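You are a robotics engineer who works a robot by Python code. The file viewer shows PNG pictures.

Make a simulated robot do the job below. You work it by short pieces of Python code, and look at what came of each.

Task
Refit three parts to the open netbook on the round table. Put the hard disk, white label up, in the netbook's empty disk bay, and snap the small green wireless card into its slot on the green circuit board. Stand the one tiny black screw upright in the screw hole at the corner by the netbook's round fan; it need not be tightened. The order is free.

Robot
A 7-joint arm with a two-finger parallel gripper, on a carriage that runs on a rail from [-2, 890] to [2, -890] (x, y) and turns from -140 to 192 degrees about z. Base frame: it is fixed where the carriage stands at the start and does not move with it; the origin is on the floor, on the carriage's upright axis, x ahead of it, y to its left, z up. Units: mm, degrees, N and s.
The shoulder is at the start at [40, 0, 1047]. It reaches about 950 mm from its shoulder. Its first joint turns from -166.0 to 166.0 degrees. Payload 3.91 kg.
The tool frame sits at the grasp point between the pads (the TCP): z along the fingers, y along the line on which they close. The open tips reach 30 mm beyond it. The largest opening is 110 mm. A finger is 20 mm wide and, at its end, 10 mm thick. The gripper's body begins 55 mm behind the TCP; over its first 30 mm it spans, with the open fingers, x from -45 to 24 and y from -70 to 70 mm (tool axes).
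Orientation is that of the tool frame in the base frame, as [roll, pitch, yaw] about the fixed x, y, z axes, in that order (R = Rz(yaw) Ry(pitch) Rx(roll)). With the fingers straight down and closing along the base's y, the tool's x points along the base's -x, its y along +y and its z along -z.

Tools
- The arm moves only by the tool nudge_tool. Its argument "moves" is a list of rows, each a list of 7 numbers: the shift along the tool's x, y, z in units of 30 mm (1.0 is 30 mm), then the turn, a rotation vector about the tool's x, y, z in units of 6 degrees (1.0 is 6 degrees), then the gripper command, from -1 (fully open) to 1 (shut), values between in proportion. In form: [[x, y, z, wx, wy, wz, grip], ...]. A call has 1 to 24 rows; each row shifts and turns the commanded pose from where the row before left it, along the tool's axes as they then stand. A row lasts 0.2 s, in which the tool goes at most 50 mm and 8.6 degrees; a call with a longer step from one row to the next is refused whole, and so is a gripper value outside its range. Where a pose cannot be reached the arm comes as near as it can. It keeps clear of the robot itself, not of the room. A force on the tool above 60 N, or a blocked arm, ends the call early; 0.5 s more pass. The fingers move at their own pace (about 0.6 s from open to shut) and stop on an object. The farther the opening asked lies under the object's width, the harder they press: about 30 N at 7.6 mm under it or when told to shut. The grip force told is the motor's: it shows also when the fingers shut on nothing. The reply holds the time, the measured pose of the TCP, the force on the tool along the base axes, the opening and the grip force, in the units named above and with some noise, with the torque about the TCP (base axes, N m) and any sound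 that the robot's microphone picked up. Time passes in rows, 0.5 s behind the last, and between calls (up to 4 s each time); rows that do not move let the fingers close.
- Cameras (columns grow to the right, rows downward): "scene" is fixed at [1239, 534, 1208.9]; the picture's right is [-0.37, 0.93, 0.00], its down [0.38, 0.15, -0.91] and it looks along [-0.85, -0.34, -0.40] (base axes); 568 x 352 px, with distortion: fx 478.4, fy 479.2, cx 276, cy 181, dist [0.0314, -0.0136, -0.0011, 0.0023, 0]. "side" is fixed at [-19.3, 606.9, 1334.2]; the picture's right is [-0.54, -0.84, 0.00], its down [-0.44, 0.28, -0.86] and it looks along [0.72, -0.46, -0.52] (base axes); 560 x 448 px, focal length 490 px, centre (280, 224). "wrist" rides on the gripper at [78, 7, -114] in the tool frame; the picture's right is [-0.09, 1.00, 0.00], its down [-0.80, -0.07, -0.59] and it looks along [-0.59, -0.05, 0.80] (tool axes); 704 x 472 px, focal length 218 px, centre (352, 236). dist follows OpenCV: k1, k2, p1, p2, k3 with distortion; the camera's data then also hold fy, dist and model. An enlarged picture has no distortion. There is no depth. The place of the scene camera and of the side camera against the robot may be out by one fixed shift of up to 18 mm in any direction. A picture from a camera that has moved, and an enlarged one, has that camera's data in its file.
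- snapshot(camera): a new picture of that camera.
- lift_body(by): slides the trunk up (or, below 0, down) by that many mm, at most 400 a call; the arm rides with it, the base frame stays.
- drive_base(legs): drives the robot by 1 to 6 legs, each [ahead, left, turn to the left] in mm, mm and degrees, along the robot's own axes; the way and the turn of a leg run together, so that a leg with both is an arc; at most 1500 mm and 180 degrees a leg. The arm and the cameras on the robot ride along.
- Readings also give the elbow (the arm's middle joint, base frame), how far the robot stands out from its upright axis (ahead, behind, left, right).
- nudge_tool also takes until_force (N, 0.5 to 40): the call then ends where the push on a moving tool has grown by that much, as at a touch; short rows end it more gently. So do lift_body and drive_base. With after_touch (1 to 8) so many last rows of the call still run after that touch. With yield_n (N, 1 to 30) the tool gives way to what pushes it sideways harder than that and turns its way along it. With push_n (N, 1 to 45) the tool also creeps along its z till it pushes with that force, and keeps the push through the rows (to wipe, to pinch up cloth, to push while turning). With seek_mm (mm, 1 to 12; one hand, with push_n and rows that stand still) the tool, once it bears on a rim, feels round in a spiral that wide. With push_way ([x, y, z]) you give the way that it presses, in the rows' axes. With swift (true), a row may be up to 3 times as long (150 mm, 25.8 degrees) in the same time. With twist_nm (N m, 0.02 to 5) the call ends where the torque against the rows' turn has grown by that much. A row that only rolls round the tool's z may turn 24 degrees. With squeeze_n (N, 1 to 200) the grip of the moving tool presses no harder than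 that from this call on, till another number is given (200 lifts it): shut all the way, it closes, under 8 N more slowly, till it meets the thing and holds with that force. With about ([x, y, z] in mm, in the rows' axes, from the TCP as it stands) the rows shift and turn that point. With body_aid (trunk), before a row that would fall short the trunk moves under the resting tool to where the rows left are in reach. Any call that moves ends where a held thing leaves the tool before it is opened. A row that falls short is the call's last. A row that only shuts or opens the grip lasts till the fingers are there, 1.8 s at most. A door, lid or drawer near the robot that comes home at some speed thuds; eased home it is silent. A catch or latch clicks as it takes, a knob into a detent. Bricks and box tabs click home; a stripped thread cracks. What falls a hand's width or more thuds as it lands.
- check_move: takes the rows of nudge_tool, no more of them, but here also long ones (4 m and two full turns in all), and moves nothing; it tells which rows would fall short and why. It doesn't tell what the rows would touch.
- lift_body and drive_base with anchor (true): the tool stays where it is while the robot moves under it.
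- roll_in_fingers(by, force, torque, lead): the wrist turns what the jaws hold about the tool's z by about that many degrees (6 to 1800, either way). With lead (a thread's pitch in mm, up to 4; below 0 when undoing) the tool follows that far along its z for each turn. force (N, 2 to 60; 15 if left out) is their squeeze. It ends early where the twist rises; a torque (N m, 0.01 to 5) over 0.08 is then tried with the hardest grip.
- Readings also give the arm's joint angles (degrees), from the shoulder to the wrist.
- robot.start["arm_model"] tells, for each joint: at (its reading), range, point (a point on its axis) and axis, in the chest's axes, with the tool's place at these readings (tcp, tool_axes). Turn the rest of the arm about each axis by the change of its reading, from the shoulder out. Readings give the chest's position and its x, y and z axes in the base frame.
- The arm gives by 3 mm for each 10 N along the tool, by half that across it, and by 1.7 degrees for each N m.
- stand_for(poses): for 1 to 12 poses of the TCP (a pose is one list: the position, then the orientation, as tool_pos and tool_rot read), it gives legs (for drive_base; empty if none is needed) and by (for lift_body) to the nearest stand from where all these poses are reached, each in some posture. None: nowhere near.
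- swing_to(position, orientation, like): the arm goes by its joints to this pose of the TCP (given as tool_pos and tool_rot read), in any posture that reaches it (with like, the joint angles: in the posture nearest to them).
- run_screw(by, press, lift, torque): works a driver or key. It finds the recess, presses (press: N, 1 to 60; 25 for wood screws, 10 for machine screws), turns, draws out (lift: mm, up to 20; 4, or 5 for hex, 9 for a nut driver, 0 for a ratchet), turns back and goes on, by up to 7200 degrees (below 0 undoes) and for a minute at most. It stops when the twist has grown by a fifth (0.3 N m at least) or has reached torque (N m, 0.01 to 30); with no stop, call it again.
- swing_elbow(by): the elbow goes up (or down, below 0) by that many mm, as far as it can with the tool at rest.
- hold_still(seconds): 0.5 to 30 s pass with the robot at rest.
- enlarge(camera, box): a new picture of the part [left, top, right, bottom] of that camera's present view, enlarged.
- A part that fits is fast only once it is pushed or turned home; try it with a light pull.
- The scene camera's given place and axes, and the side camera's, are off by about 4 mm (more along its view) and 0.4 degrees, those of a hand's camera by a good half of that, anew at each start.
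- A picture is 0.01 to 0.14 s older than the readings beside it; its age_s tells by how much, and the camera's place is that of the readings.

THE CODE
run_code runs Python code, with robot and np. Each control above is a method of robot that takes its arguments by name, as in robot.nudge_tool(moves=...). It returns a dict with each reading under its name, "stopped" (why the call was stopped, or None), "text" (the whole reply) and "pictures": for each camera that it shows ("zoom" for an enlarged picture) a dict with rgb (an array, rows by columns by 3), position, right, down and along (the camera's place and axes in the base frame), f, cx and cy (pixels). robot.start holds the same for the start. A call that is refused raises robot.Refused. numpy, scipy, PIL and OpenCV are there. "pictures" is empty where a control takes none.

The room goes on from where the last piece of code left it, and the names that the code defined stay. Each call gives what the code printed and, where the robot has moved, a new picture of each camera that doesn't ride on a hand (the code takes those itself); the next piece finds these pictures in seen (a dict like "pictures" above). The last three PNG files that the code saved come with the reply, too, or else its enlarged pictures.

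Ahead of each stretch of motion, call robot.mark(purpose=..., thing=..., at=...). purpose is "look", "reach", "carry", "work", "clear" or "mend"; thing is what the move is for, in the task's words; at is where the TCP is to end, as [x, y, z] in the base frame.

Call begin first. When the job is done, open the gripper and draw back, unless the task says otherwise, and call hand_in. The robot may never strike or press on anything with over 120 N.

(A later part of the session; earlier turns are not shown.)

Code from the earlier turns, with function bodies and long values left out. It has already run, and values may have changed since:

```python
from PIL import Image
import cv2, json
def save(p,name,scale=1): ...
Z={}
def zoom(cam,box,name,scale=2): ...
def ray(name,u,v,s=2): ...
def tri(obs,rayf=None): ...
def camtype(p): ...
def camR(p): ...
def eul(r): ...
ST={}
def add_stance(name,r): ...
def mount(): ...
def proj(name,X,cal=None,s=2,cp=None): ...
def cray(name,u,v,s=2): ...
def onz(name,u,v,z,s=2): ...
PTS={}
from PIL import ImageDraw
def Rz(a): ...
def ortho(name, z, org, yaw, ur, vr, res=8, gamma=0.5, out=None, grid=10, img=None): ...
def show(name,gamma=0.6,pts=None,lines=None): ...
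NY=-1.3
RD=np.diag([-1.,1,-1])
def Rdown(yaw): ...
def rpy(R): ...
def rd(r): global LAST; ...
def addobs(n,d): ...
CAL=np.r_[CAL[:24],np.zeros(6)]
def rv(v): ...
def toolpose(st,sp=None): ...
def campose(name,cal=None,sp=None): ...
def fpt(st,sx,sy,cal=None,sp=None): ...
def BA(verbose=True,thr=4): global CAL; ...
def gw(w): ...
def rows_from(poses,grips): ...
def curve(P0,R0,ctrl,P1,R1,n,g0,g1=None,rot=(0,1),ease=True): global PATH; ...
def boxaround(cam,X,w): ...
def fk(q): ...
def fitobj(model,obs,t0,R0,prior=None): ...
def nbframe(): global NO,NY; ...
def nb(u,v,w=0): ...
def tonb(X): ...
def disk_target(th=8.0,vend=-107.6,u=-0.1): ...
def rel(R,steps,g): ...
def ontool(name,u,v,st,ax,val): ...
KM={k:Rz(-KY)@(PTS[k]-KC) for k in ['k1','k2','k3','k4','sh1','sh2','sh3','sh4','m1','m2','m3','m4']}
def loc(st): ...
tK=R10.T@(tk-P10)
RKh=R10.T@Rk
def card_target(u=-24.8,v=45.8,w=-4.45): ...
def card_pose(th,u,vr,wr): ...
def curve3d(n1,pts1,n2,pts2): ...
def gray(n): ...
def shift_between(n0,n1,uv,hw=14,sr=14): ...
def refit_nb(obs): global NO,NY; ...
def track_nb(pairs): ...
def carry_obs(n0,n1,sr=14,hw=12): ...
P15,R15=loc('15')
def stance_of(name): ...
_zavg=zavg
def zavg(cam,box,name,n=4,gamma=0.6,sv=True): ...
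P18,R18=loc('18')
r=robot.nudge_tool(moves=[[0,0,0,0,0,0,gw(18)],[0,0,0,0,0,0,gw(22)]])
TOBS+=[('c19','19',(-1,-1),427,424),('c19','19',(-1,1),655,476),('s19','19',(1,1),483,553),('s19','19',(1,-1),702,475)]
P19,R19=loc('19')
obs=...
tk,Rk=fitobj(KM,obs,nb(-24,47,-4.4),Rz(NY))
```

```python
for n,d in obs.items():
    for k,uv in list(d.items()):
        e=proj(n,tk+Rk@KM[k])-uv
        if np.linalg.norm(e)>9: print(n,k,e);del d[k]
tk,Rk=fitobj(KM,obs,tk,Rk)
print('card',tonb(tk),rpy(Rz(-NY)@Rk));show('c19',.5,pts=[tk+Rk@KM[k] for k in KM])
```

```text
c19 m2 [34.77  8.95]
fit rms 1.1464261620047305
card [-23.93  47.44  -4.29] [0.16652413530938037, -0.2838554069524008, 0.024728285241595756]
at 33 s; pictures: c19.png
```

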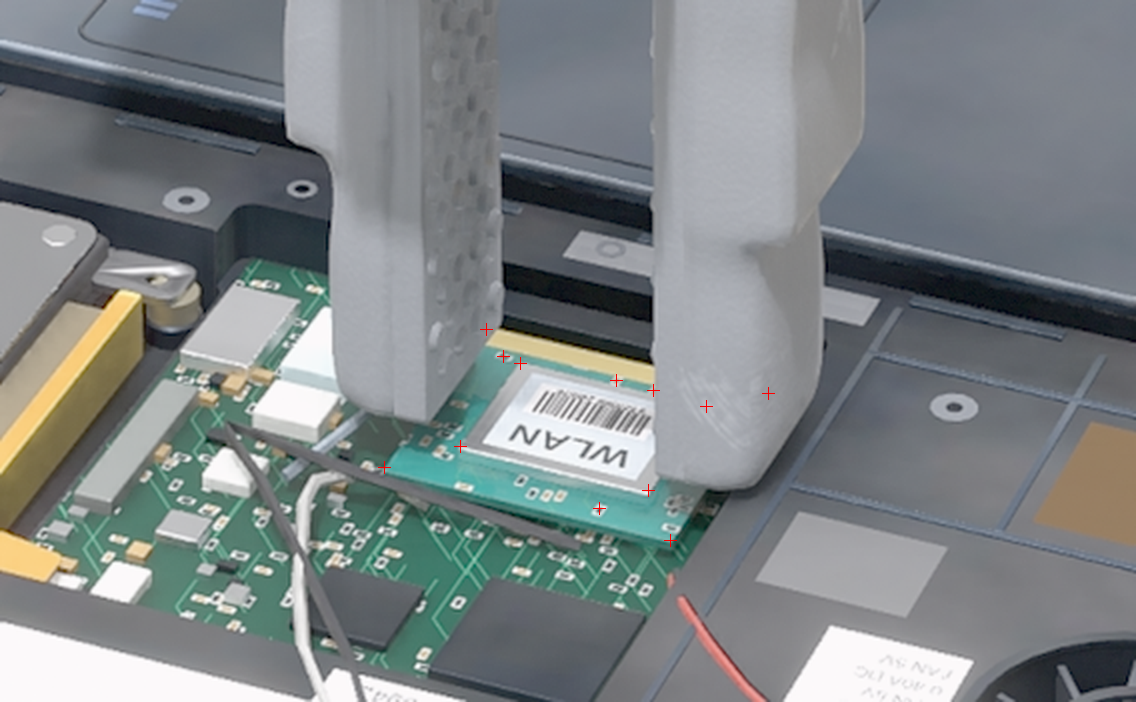

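```python
RP=Rdown(NY)
def tip(u,v,w,R): return nb(u,v,w)-R@[0,0,30]
poses=[(P19,R19),(tip(-22.6,47.95,2.0,RP),RP),(tip(-22.6,47.95,2.0,RP),RP)]+[(tip(*a,RP),RP) for a in [(-23,47.9,-0.5),(-23.3,47.85,-2.2),(-23.6,47.75,-3.0),(-24.1,47.55,-3.4),(-24.5,47.45,-3.9),(-24.5,47.45,-4.7),(-24.5,47.45,-5.5),(-24.5,47.45,-6.3),(-24.5,47.45,-7.1),(-24.5,47.45,-7.9)]]
g=[gw(22)]+[gw(1.5)]*(len(poses)-2)
robot.mark(purpose='work',thing='wireless card',at=[float(a) for a in tip(-24.5,47.45,-3,RP)])
r=robot.nudge_tool(moves=rows_from(poses,g),until_force=20);rd(r)
p=add_stance('20',r)
zavg('wrist',[270,140,510,301],'w20',gamma=.5,sv=False)
carry_obs('w14','w20',sr=22);P20,R20=loc('20');print(tonb(P20+R20@[0,0,30]))
zavg('wrist',[297,155,414,233],'w20b',gamma=.55)
zavg('scene',boxaround('scene',nb(-25,47,3),70),'c20')
```

```text
clock: 35.9
tool_pos: [630.5, 312.2, 795.9]
tool_rot: [-180.0, 0.0, 178.7]
wrist_force: [0.8, 0.8, 11.7]
wrist_torque: [0.02, 0.0, 0.01]
grip_width: 0.0
grasp_force: 22.8
joint angles: [-1.9, 52.9, -0.9, 85.7, 1.1, 41.4, 1.6]
elbow: [363.6, 309.7, 1244.3]
joints allow a turn about the tool's z of: [210.0, -210.0]
trunk travel left (down, up): [-492.0, 98.0]
robot x, y, heading: [2.5, 301.5, -0.2]
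stands out: [679.0, 209.0, 801.0, 1400.0]
chest position: [-1.9, 299.5, 1047.0]
chest axes: [[1.0, -0.0015, 0.0006], [0.0015, 1.0, 0.0], [-0.0006, 0.0, 1.0]]
heard: snap
mount [  77.1     8.05 -112.  ] [-27.66 -29.99  91.4 ]
['F', 'hole', 'J', 'K', 'L']
loc 20 [630.68 312.6  795.61] [179.97  -0.01 178.79] rms 0.5165926944347433 max 1.146953343359688
[-23.34  47.74  -2.62]
at 36 s; pictures: scene, side, w20b.png, c20.png
```

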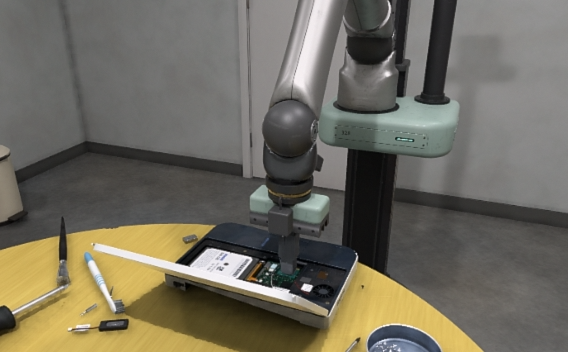

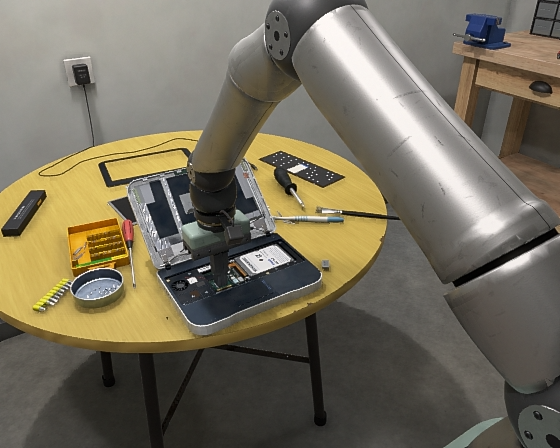

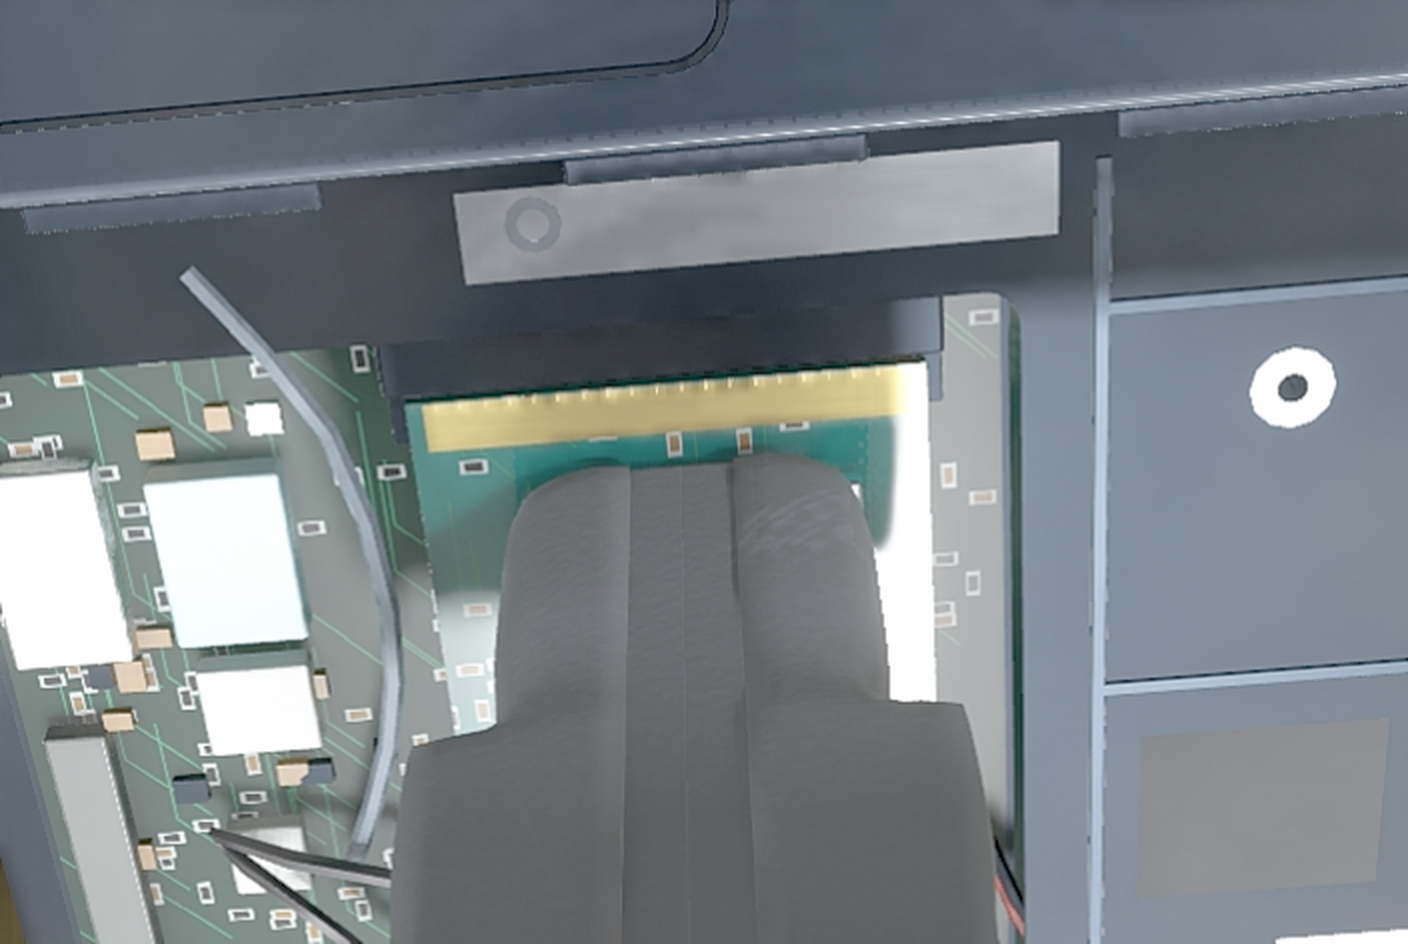

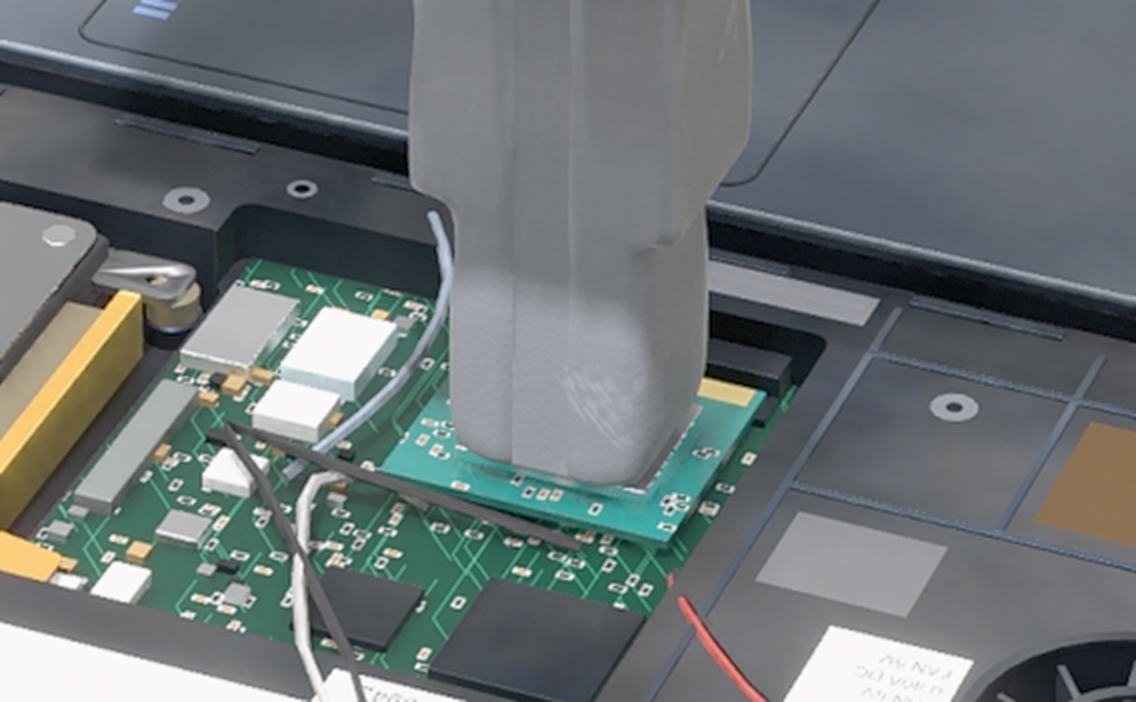

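```python
S0=PTS['screw'].copy()
Z['W20']['_s']='20'
zavg('wrist',boxaround('W20',S0-[0,0,2],117),'w20s',n=8,sv=False)
zavg('scene',boxaround('scene',S0-[0,0,2],48),'c20s',n=8,sv=False)
zavg('side',boxaround('side',S0-[0,0,2],46),'s20s',n=8,sv=False)
def crop(name,X,half,out,circles=(),gamma=.5,size=900,lines=()):
    u,v=proj(name,X,s=1);c,R=campose(name);k=Z[name]['f']/((X-c)@R[:,2]);h=half*k
    M=np.array([[2*h/size,0,u-h-.5+h/size],[0,2*h/size,v-h-.5+h/size]])
    im=cv2.warpAffine(np.asarray(Z[name]['rgb'],np.float32),M,(size,size),flags=cv2.INTER_CUBIC|cv2.WARP_INVERSE_MAP)
    I=Image.fromarray((np.clip(im/255,0,1)**gamma*255).astype(np.uint8));d=ImageDraw.Draw(I)
    f=lambda P:[tuple(q) for q in (proj(name,P,s=1)-[u-h,v-h])*size/2/h]
    for cc in circles:
        C,rad=cc[:2];Rc=cc[2] if len(cc)>2 else np.eye(3)
        a=np.linspace(0,2*np.pi,40);d.line(f(C+rad*np.c_[np.cos(a),np.sin(a),0*a]@Rc.T),fill=(255,0,0))
    for L in lines: d.line(f(np.array(L)),fill=(0,255,255))
    if out: I.save(out)
    return I
B=np.array([S0[0],S0[1],749.7])
cir=[(B,1.0),(B+[0,0,4],2.0),(B+[0,0,5.0],2.0)]
for n in ['w20s','c20s','s20s']: crop(n,B+[0,0,2.5],6,'k_'+n+'.png',cir)
print(S0,PTS['screw_b'])
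```

```text
[610.15 427.13 754.35] [610.31 427.23 749.7 ]
at 36 s; pictures: k_w20s.png, k_c20s.png, k_s20s.png
```

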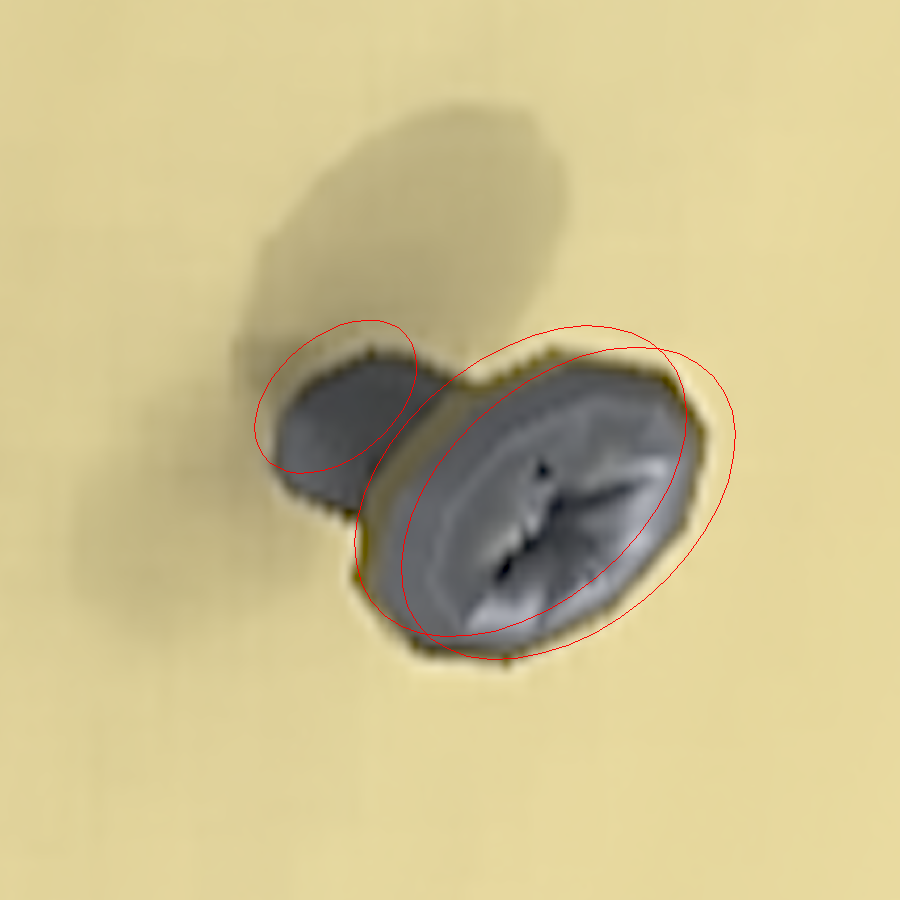

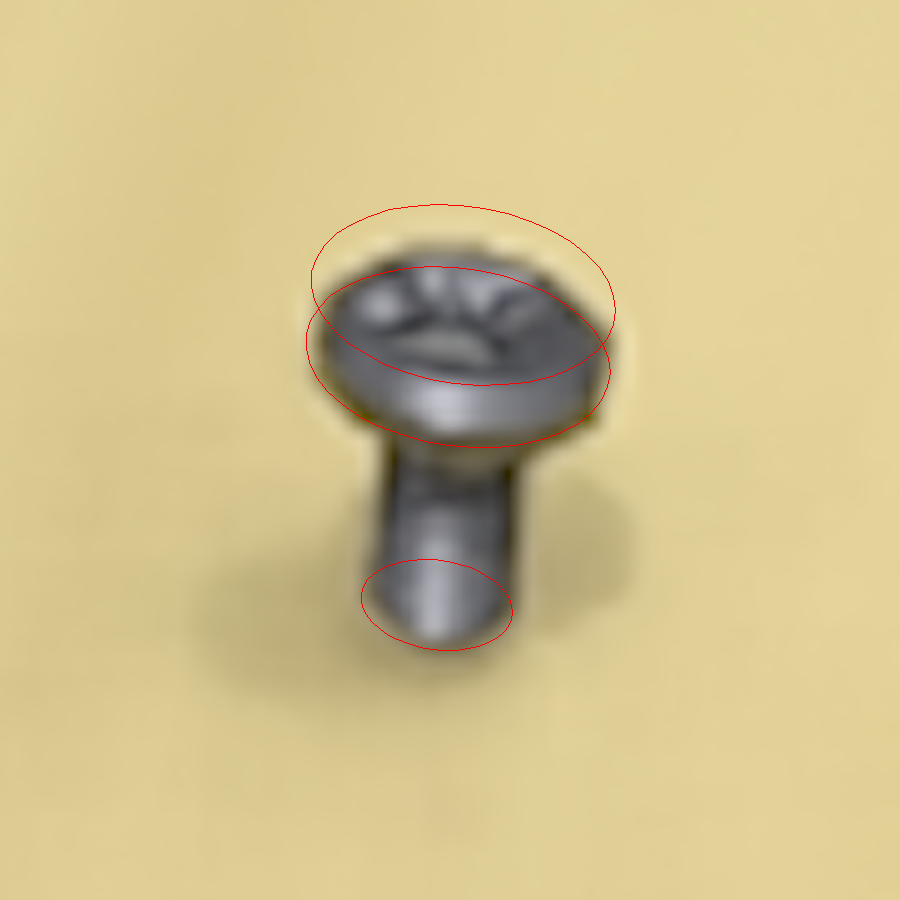

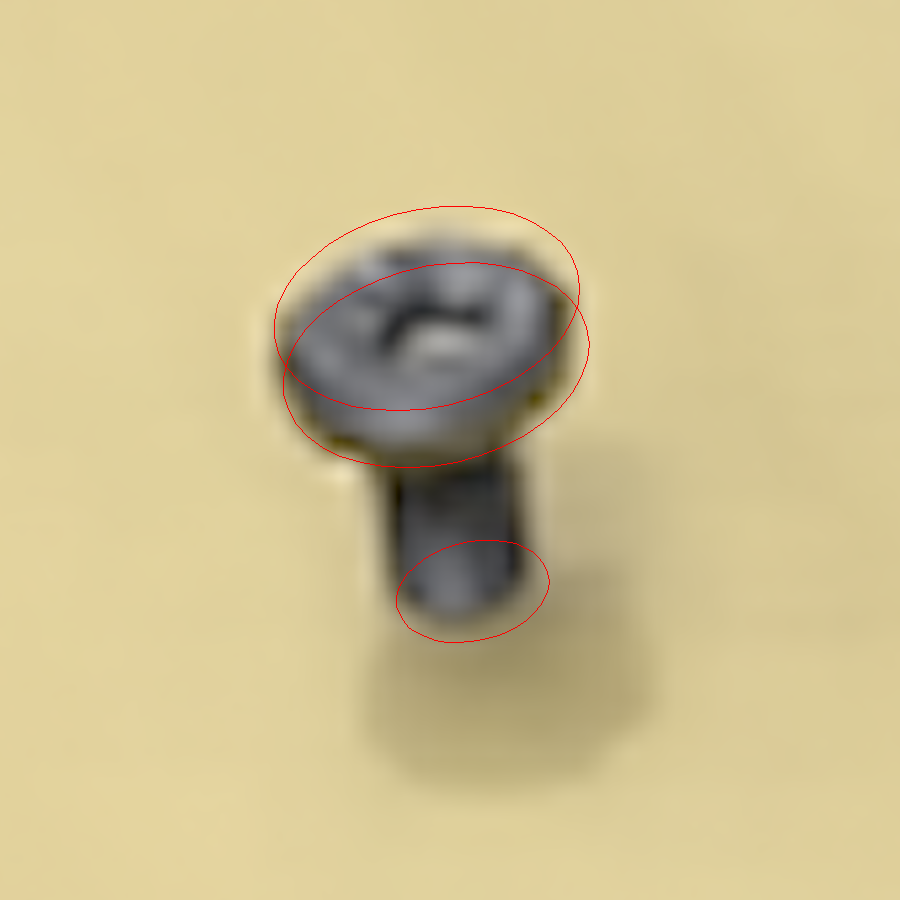

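```python
SB=np.array([610.22,427.2,749.7])
def Rlean(yaw,th,pitch=0): return Rz(yaw)@rv([th,0,0])@rv([0,pitch,0])@RD
RS=Rlean(-45,10,1.0)
HT=np.array([-7,0,29.45])
GS=SB+[0,0,4.25]-RS@HT
print(GS,rpy(RS),'front higher?',(RS@[10,0,30])[2]-(RS@[-10,0,30])[2])
PRE=GS+[0,0,6]
P0=tip(-24.5,47.45,-7.3,RP)
rows=curve(P0,RP,[P0+[0,0,70],PRE+[0,0,75],PRE+[0,6,70]],PRE,RS,15,gw(3.2),rot=(0.12,0.8))
rows[0][6]=gw(1.5);rows[1][6]=gw(1.5)
for P,R in zip(*PATH):
    c=np.array([tonb(P+R@[x,y,z]) for x in(-10,10) for y,z in((-13,30),(13,30),(-13,4),(-17,4))]);lo=c[c[:,2]<7]
    print(P,'lowest',round(c[:,2].min(),1),'min v',round(c[:,1].min(),1),round(lo[:,1].min(),1) if len(lo) else None)
print(robot.check_move(moves=rows)['text'])
```

```text
[602.   428.16 783.07] [169.99850747301593, -0.9848062452025081, 135.17366528007068] front higher? 0.3437453033631428
max step 18.41806759044853 6.035770489662902
[629.51 312.34 790.93] lowest -7.3 min v 30.4 34.4
[629.45 312.6  796.2 ] lowest -2.0 min v 30.7 34.7
[629.07 314.2  804.81] lowest 6.6 min v 32.3 36.3
[628.01 318.66 815.57] lowest 17.3 min v 36.7 None
[626.04 327.04 826.75] lowest 28.2 min v 44.3 None
[623.19 339.19 836.75] lowest 37.9 min v 55.8 None
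[619.68 354.21 844.69] lowest 45.6 min v 70.3 None
[615.76 371.07 850.16] lowest 50.8 min v 86.8 None
[611.66 388.84 852.7 ] lowest 53.2 min v 104.3 None
[607.63 406.43 851.17] lowest 51.5 min v 122.0 None
[604.27 421.11 842.99] lowest 43.0 min v 136.8 None
[602.61 428.03 828.85] lowest 28.7 min v 144.1 None
[602.13 429.46 814.81] lowest 14.6 min v 145.6 None
[602.02 429.18 803.09] lowest 2.9 min v 145.3 151.7
[602.   428.59 794.33] lowest -5.9 min v 144.7 151.1
[602.   428.16 789.07] lowest -11.1 min v 144.2 150.7
every row is in reach
at 36 s; pictures: scene, side
```

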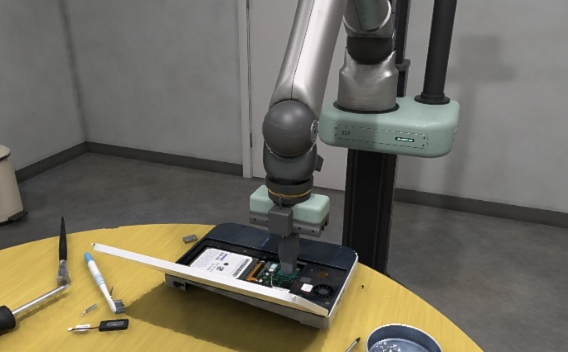

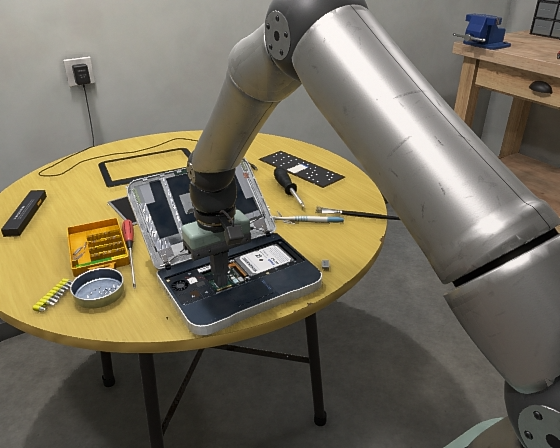

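```python
robot.mark(purpose='reach',thing='tiny black screw',at=[float(a) for a in GS])
r=robot.nudge_tool(moves=rows);rd(r)
p=add_stance('21',r)
zavg('wrist',[297,165,414,243],'w21',gamma=.6)
zavg('scene',boxaround('scene',SB+[-6,0,10],70),'c21')
zavg('side',boxaround('side',SB+[-6,0,10],60),'s21')
zavg('wrist',[130,120,400,301],'w21n',gamma=.5,sv=False)
```

```text
clock: 39.3
tool_pos: [602.2, 428.4, 789.6]
tool_rot: [170.0, -0.8, 134.8]
wrist_force: [0.2, 0.3, -0.5]
wrist_torque: [-0.05, 0.01, 0.0]
grip_width: 4.1
grasp_force: 0.0
joint angles: [-13.8, 49.4, -4.1, 95.8, 19.6, 28.3, 39.7]
elbow: [343.2, 369.2, 1263.9]
joints allow a turn about the tool's z of: [160.0, -270.0]
trunk travel left (down, up): [-492.0, 98.0]
robot x, y, heading: [2.5, 301.5, -0.2]
stands out: [653.0, 209.0, 801.0, 1400.0]
chest position: [-1.3, 299.5, 1046.9]
chest axes: [[1.0, -0.0015, 0.0], [0.0015, 1.0, 0.0], [0.0, 0.0, 1.0]]
mount [  78.26    7.85 -113.28] [-27.61 -30.18  91.38]
at 39 s; pictures: scene, side, w21.png, c21.png, s21.png
```

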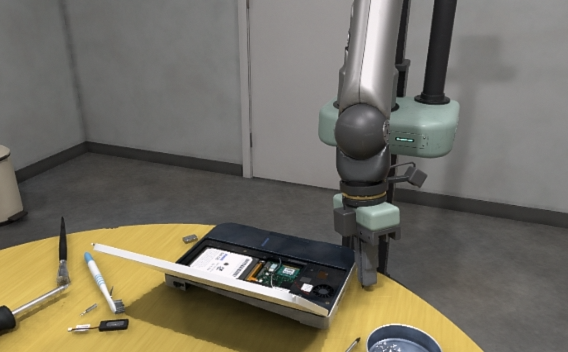

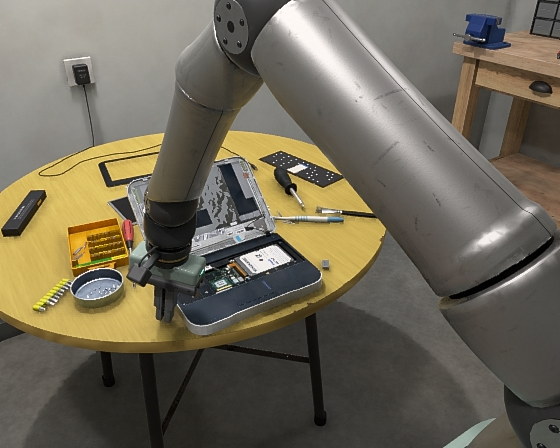

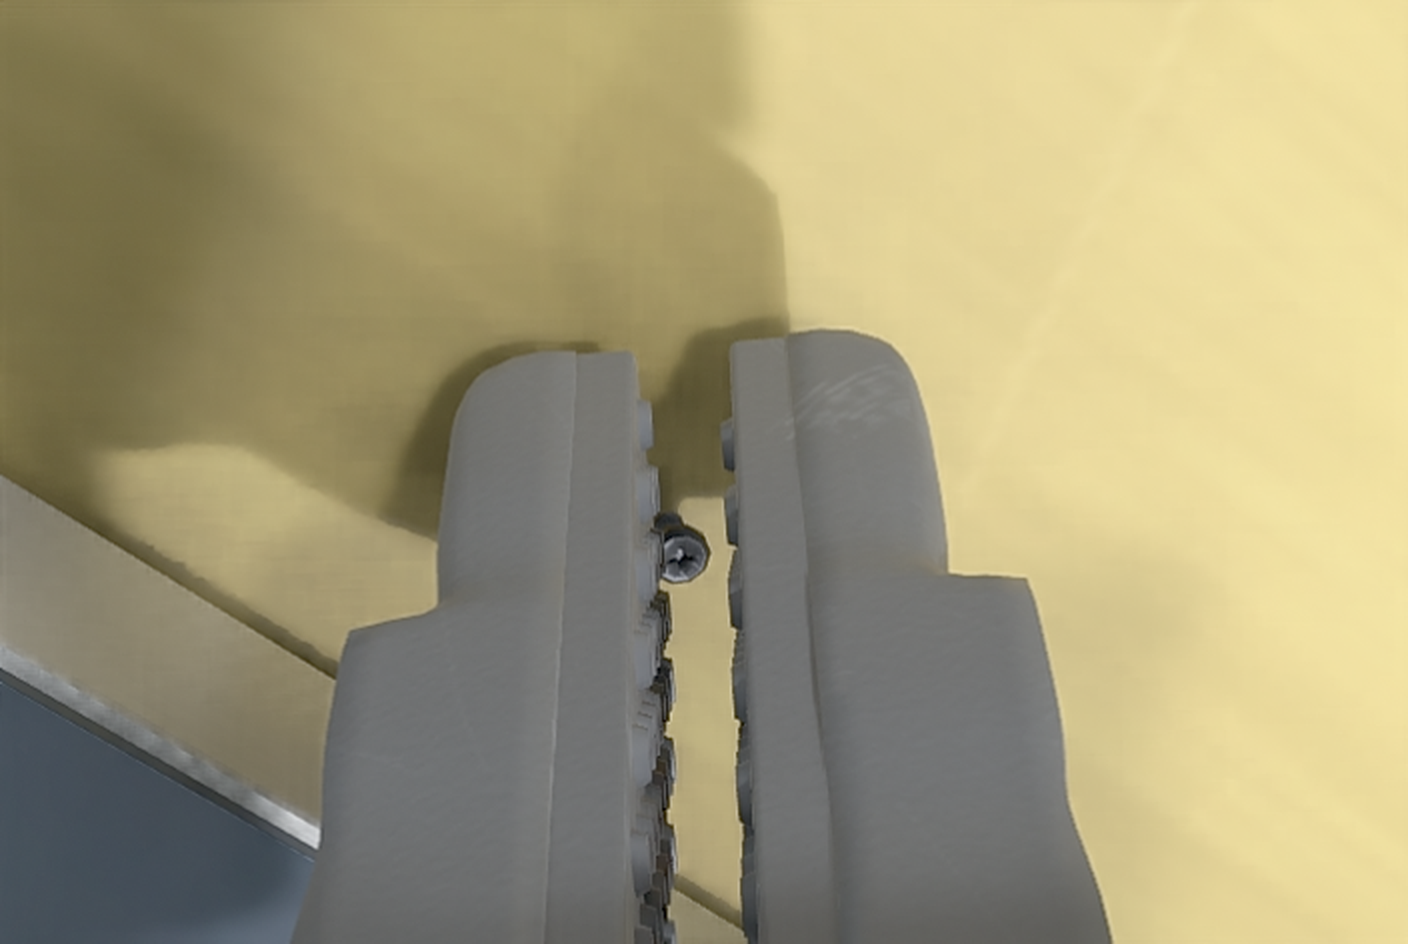

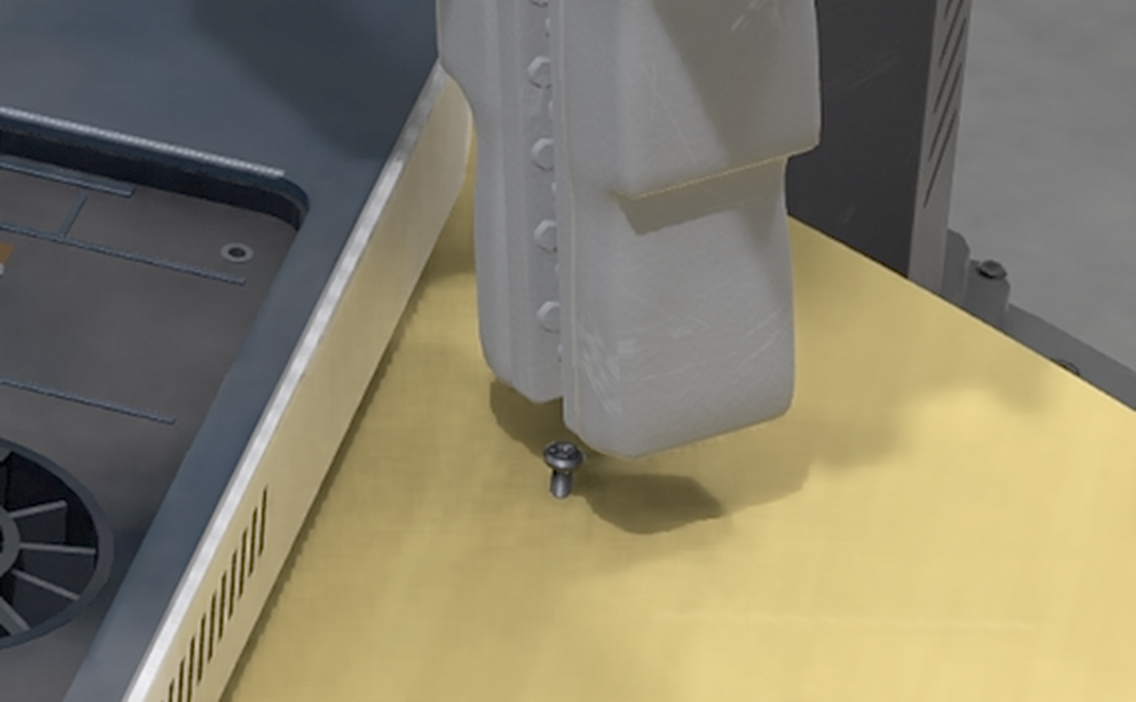

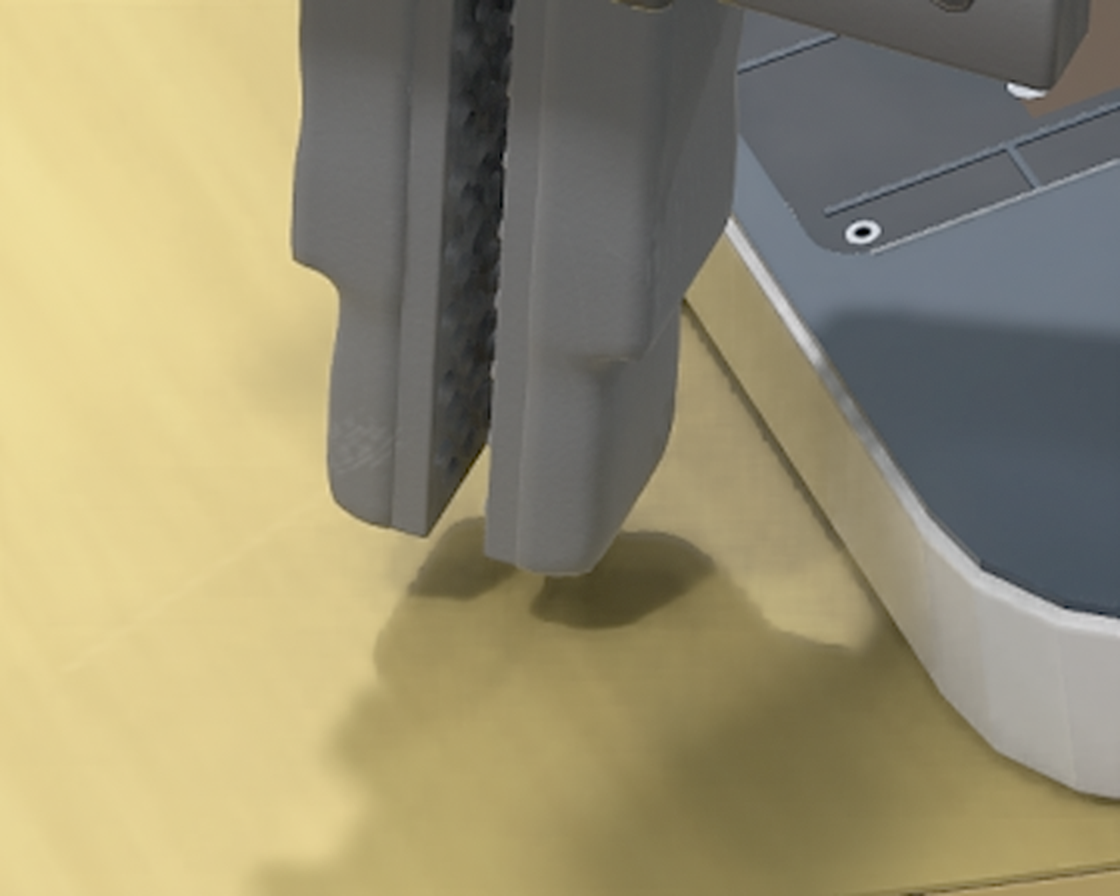

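```python
show('w21n',.5)
TOBS+=[('s21','21',(1,1),426,537),('s21','21',(1,-1),484,554),('c21','21',(-1,-1),537,404),('c21','21',(-1,1),564,423),('w21','21',(1,-1),634,351),('w21','21',(1,1),731,342)]
P21,R21=loc('21')
def screw_cir(B,R=np.eye(3)): return [(B,.93,R),(B+R@[0,0,3.9],1.95,R),(B+R@[0,0,4.55],1.85,R),(B+R@[0,0,5.0],1.35,R)]
ims=[crop(n,SB+[0,0,2.5],5,None,screw_cir(SB),size=640) for n in ['w21','c21']]
I=Image.new('RGB',(1280,640));[I.paste(a,(640*i,0)) for i,a in enumerate(ims)];I.save('k1.png')
ims=[crop(n,SB+[0,0,2.5],5,None,screw_cir(SB),size=640) for n in ['s20s','c20s']]
I=Image.new('RGB',(1280,640));[I.paste(a,(640*i,0)) for i,a in enumerate(ims)];I.save('k2.png')
print(R21.T@(SB+[0,0,4.25]-P21),GS-P21)
```

```text
loc 21 [602.25 428.77 789.56] [170.03  -0.76 134.83] rms 0.7120227529011446 max 1.773784542201156
[-7.21 -1.68 35.76] [-0.24 -0.62 -6.49]
at 39 s; pictures: w21n.png, k1.png, k2.png
```

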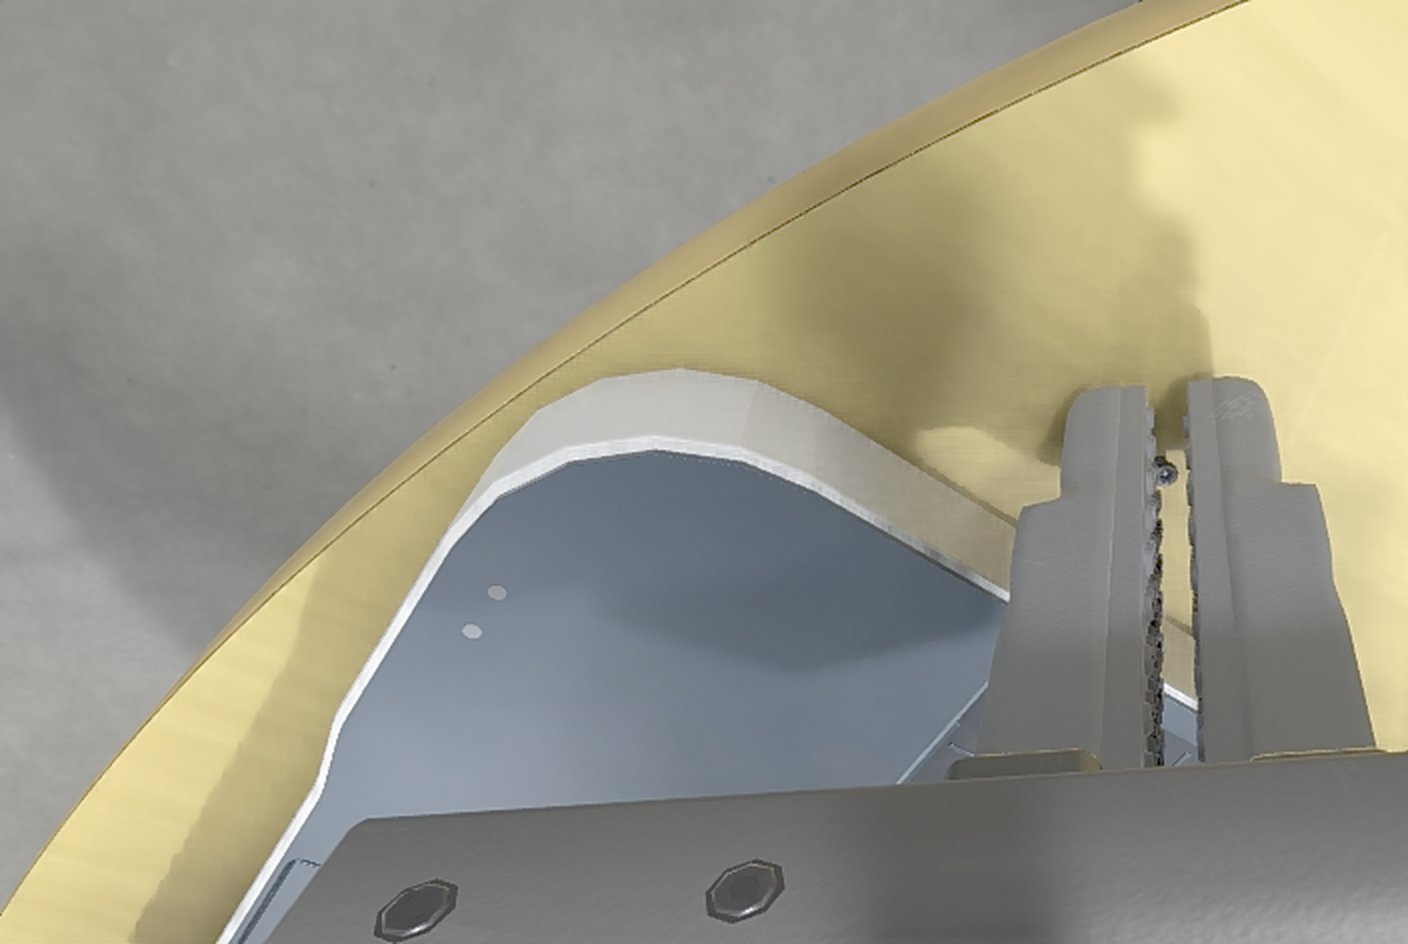

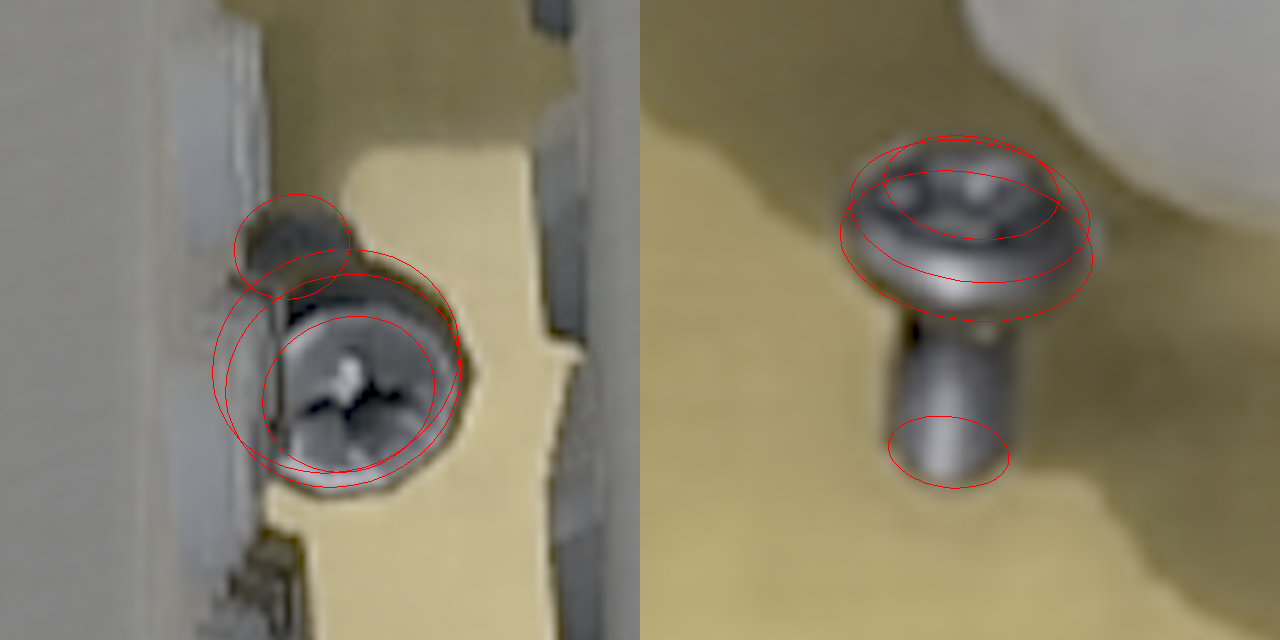

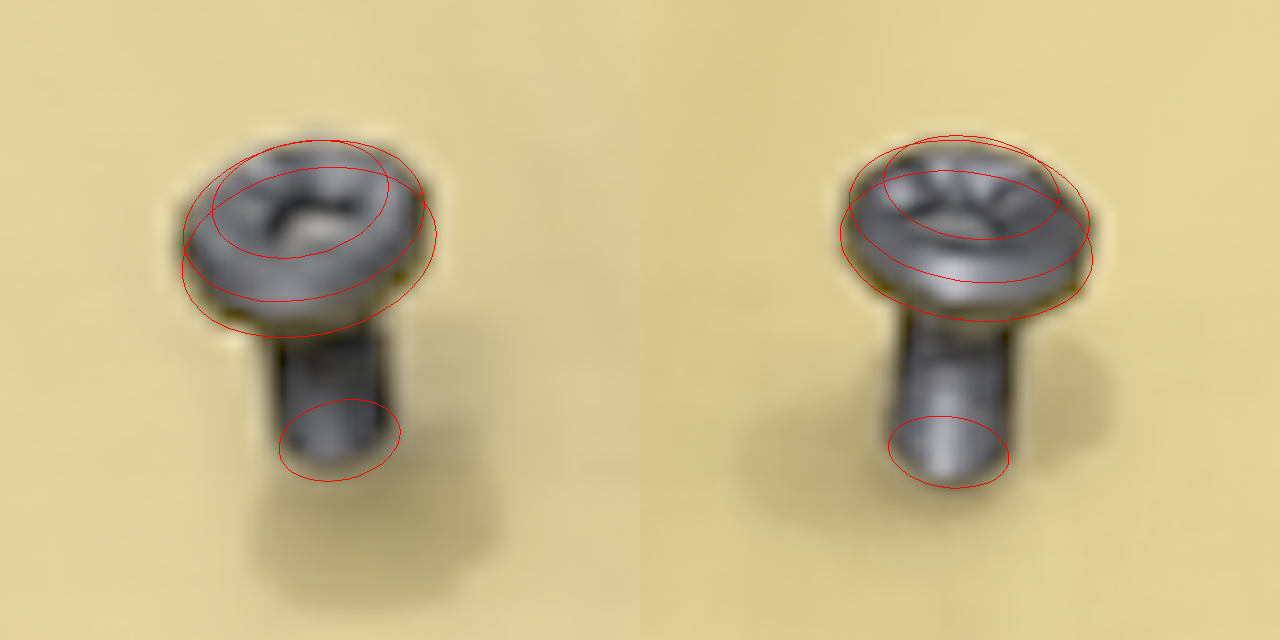

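```python
SB=np.array([610.25,427.28,749.72]);GS=SB+[0,0,4.2]-R21@HT
d=GS-P21
robot.mark(purpose='reach',thing='tiny black screw',at=[float(a) for a in GS])
r=robot.nudge_tool(moves=rel(R21,[[d[0]/2,d[1]/2,-1],[d[0]/2,d[1]/2,-1]],gw(7.5))+rel(R21,[[0,0,-.5],[0,0,-.5]],gw(3.0)));rd(r)
p=add_stance('22',r)
zavg('wrist',[297,165,414,243],'w22',gamma=.6)
zavg('scene',boxaround('scene',np.array([610.22,427.2,749.7])+[-6,0,10],70),'c22',sv=False)
zavg('side',boxaround('side',np.array([610.22,427.2,749.7])+[-6,0,10],60),'s22',sv=False)
```

```text
clock: 40.9
tool_pos: [601.9, 427.9, 784.8]
tool_rot: [170.3, -0.7, 135.1]
wrist_force: [-0.4, -0.4, -0.2]
wrist_torque: [0.0, 0.01, 0.01]
grip_width: 2.3
grasp_force: 0.1
joint angles: [-13.6, 49.8, -3.9, 95.8, 19.6, 28.0, 39.4]
elbow: [344.2, 372.2, 1263.2]
joints allow a turn about the tool's z of: [160.0, -270.0]
trunk travel left (down, up): [-492.0, 98.0]
robot x, y, heading: [2.5, 301.5, -0.2]
stands out: [653.0, 209.0, 801.0, 1400.0]
chest position: [-1.3, 299.5, 1046.9]
chest axes: [[1.0, -0.0015, 0.0], [0.0015, 1.0, 0.0], [0.0, 0.0, 1.0]]
mount [  77.14    6.32 -113.83] [-27.6  -30.04  91.72]
at 41 s; pictures: scene, side, w22.png
```

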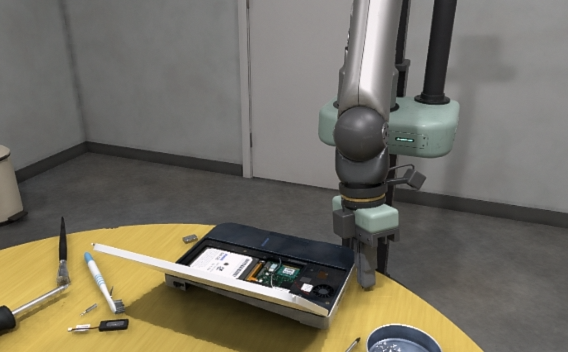

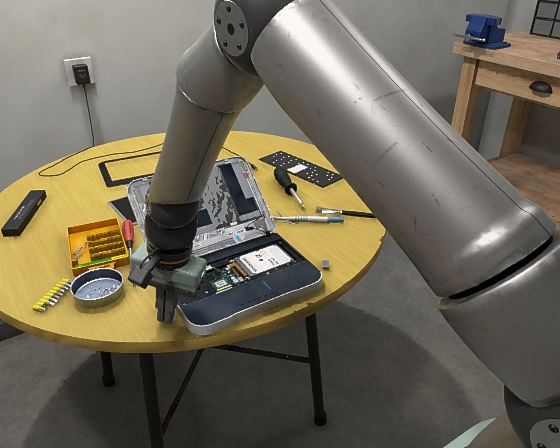

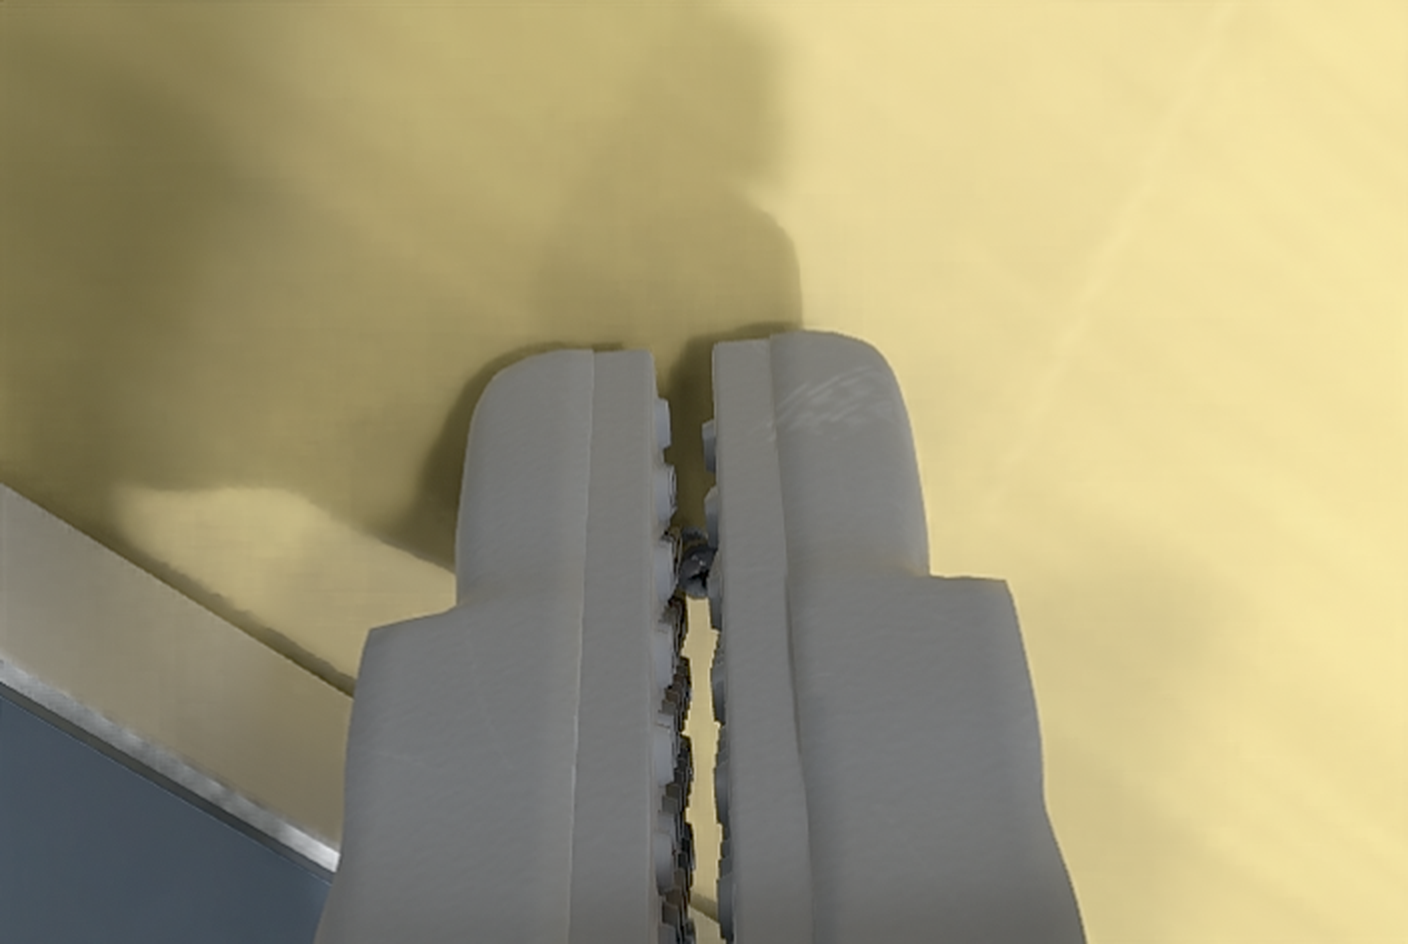

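```python
def finger_lines(st):
    t,R=toolpose(st);w=ST[st]['w']/2+CAL[22];L=[]
    for sy in(-1,1):
        for sx in(-1,1):
            c=np.array([sx*CAL[21],sy*w,CAL[23]])
            L+=[[t+R@(c+[0,0,-3]),t+R@c,t+R@(c+[0,sy*3,0])]]
        L+=[[t+R@[-CAL[21],sy*w,CAL[23]],t+R@[CAL[21],sy*w,CAL[23]]]]
    return L
def track_f(st0,st1,pairs,hw=8,sr=24):
    global TOBS
    TOBS=[t for t in TOBS if t[1]!=st1]
    for n,st,s,u,v in list(TOBS):
        if st==st0 and n in pairs:
            d,m=shift_between(n,pairs[n],(u,v-10),hw=hw,sr=sr);print(pairs[n],s,d,round(m,2))
            if m>.85: TOBS.append((pairs[n],st1,s,u+d[0],v+d[1]))
def panel(items,out,size=700):
    ims=[crop(n,X,h,None,cir,size=size,lines=L) for n,X,h,cir,L in items]
    I=Image.new('RGB',(size*len(ims),size));[I.paste(a,(size*i,0)) for i,a in enumerate(ims)];I.save(out)
track_f('21','22',{'c21':'c22','s21':'s22'})
P22,R22=loc('22');print(R22.T@(SB+[0,0,4.2]-P22))
panel([('c22',P22+R22@[-10,0,30],8,screw_cir(SB),finger_lines('22')),('s22',P22+R22@[10,0,30],8,[],finger_lines('22'))],'k1.png')
panel([('w22',SB+[0,0,3],5,screw_cir(SB),[]),('w22',P22+R22@[10,0,30],5,[],finger_lines('22'))],'k2.png')
```

```text
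s22 (1, 1) [48. -4.] 0.73
s22 (1, -1) [ 7.75 24.25] 0.94
c22 (-1, -1) [-9.25 32.25] 0.99
c22 (-1, 1) [-21.25   2.75] 0.87
loc 22 [601.54 427.61 786.5 ] [170.21  -0.74 135.01] rms 2.5860186938874836 max 7.672409641754825
[-6.82  0.31 33.03]
at 41 s; pictures: k1.png, k2.png
```

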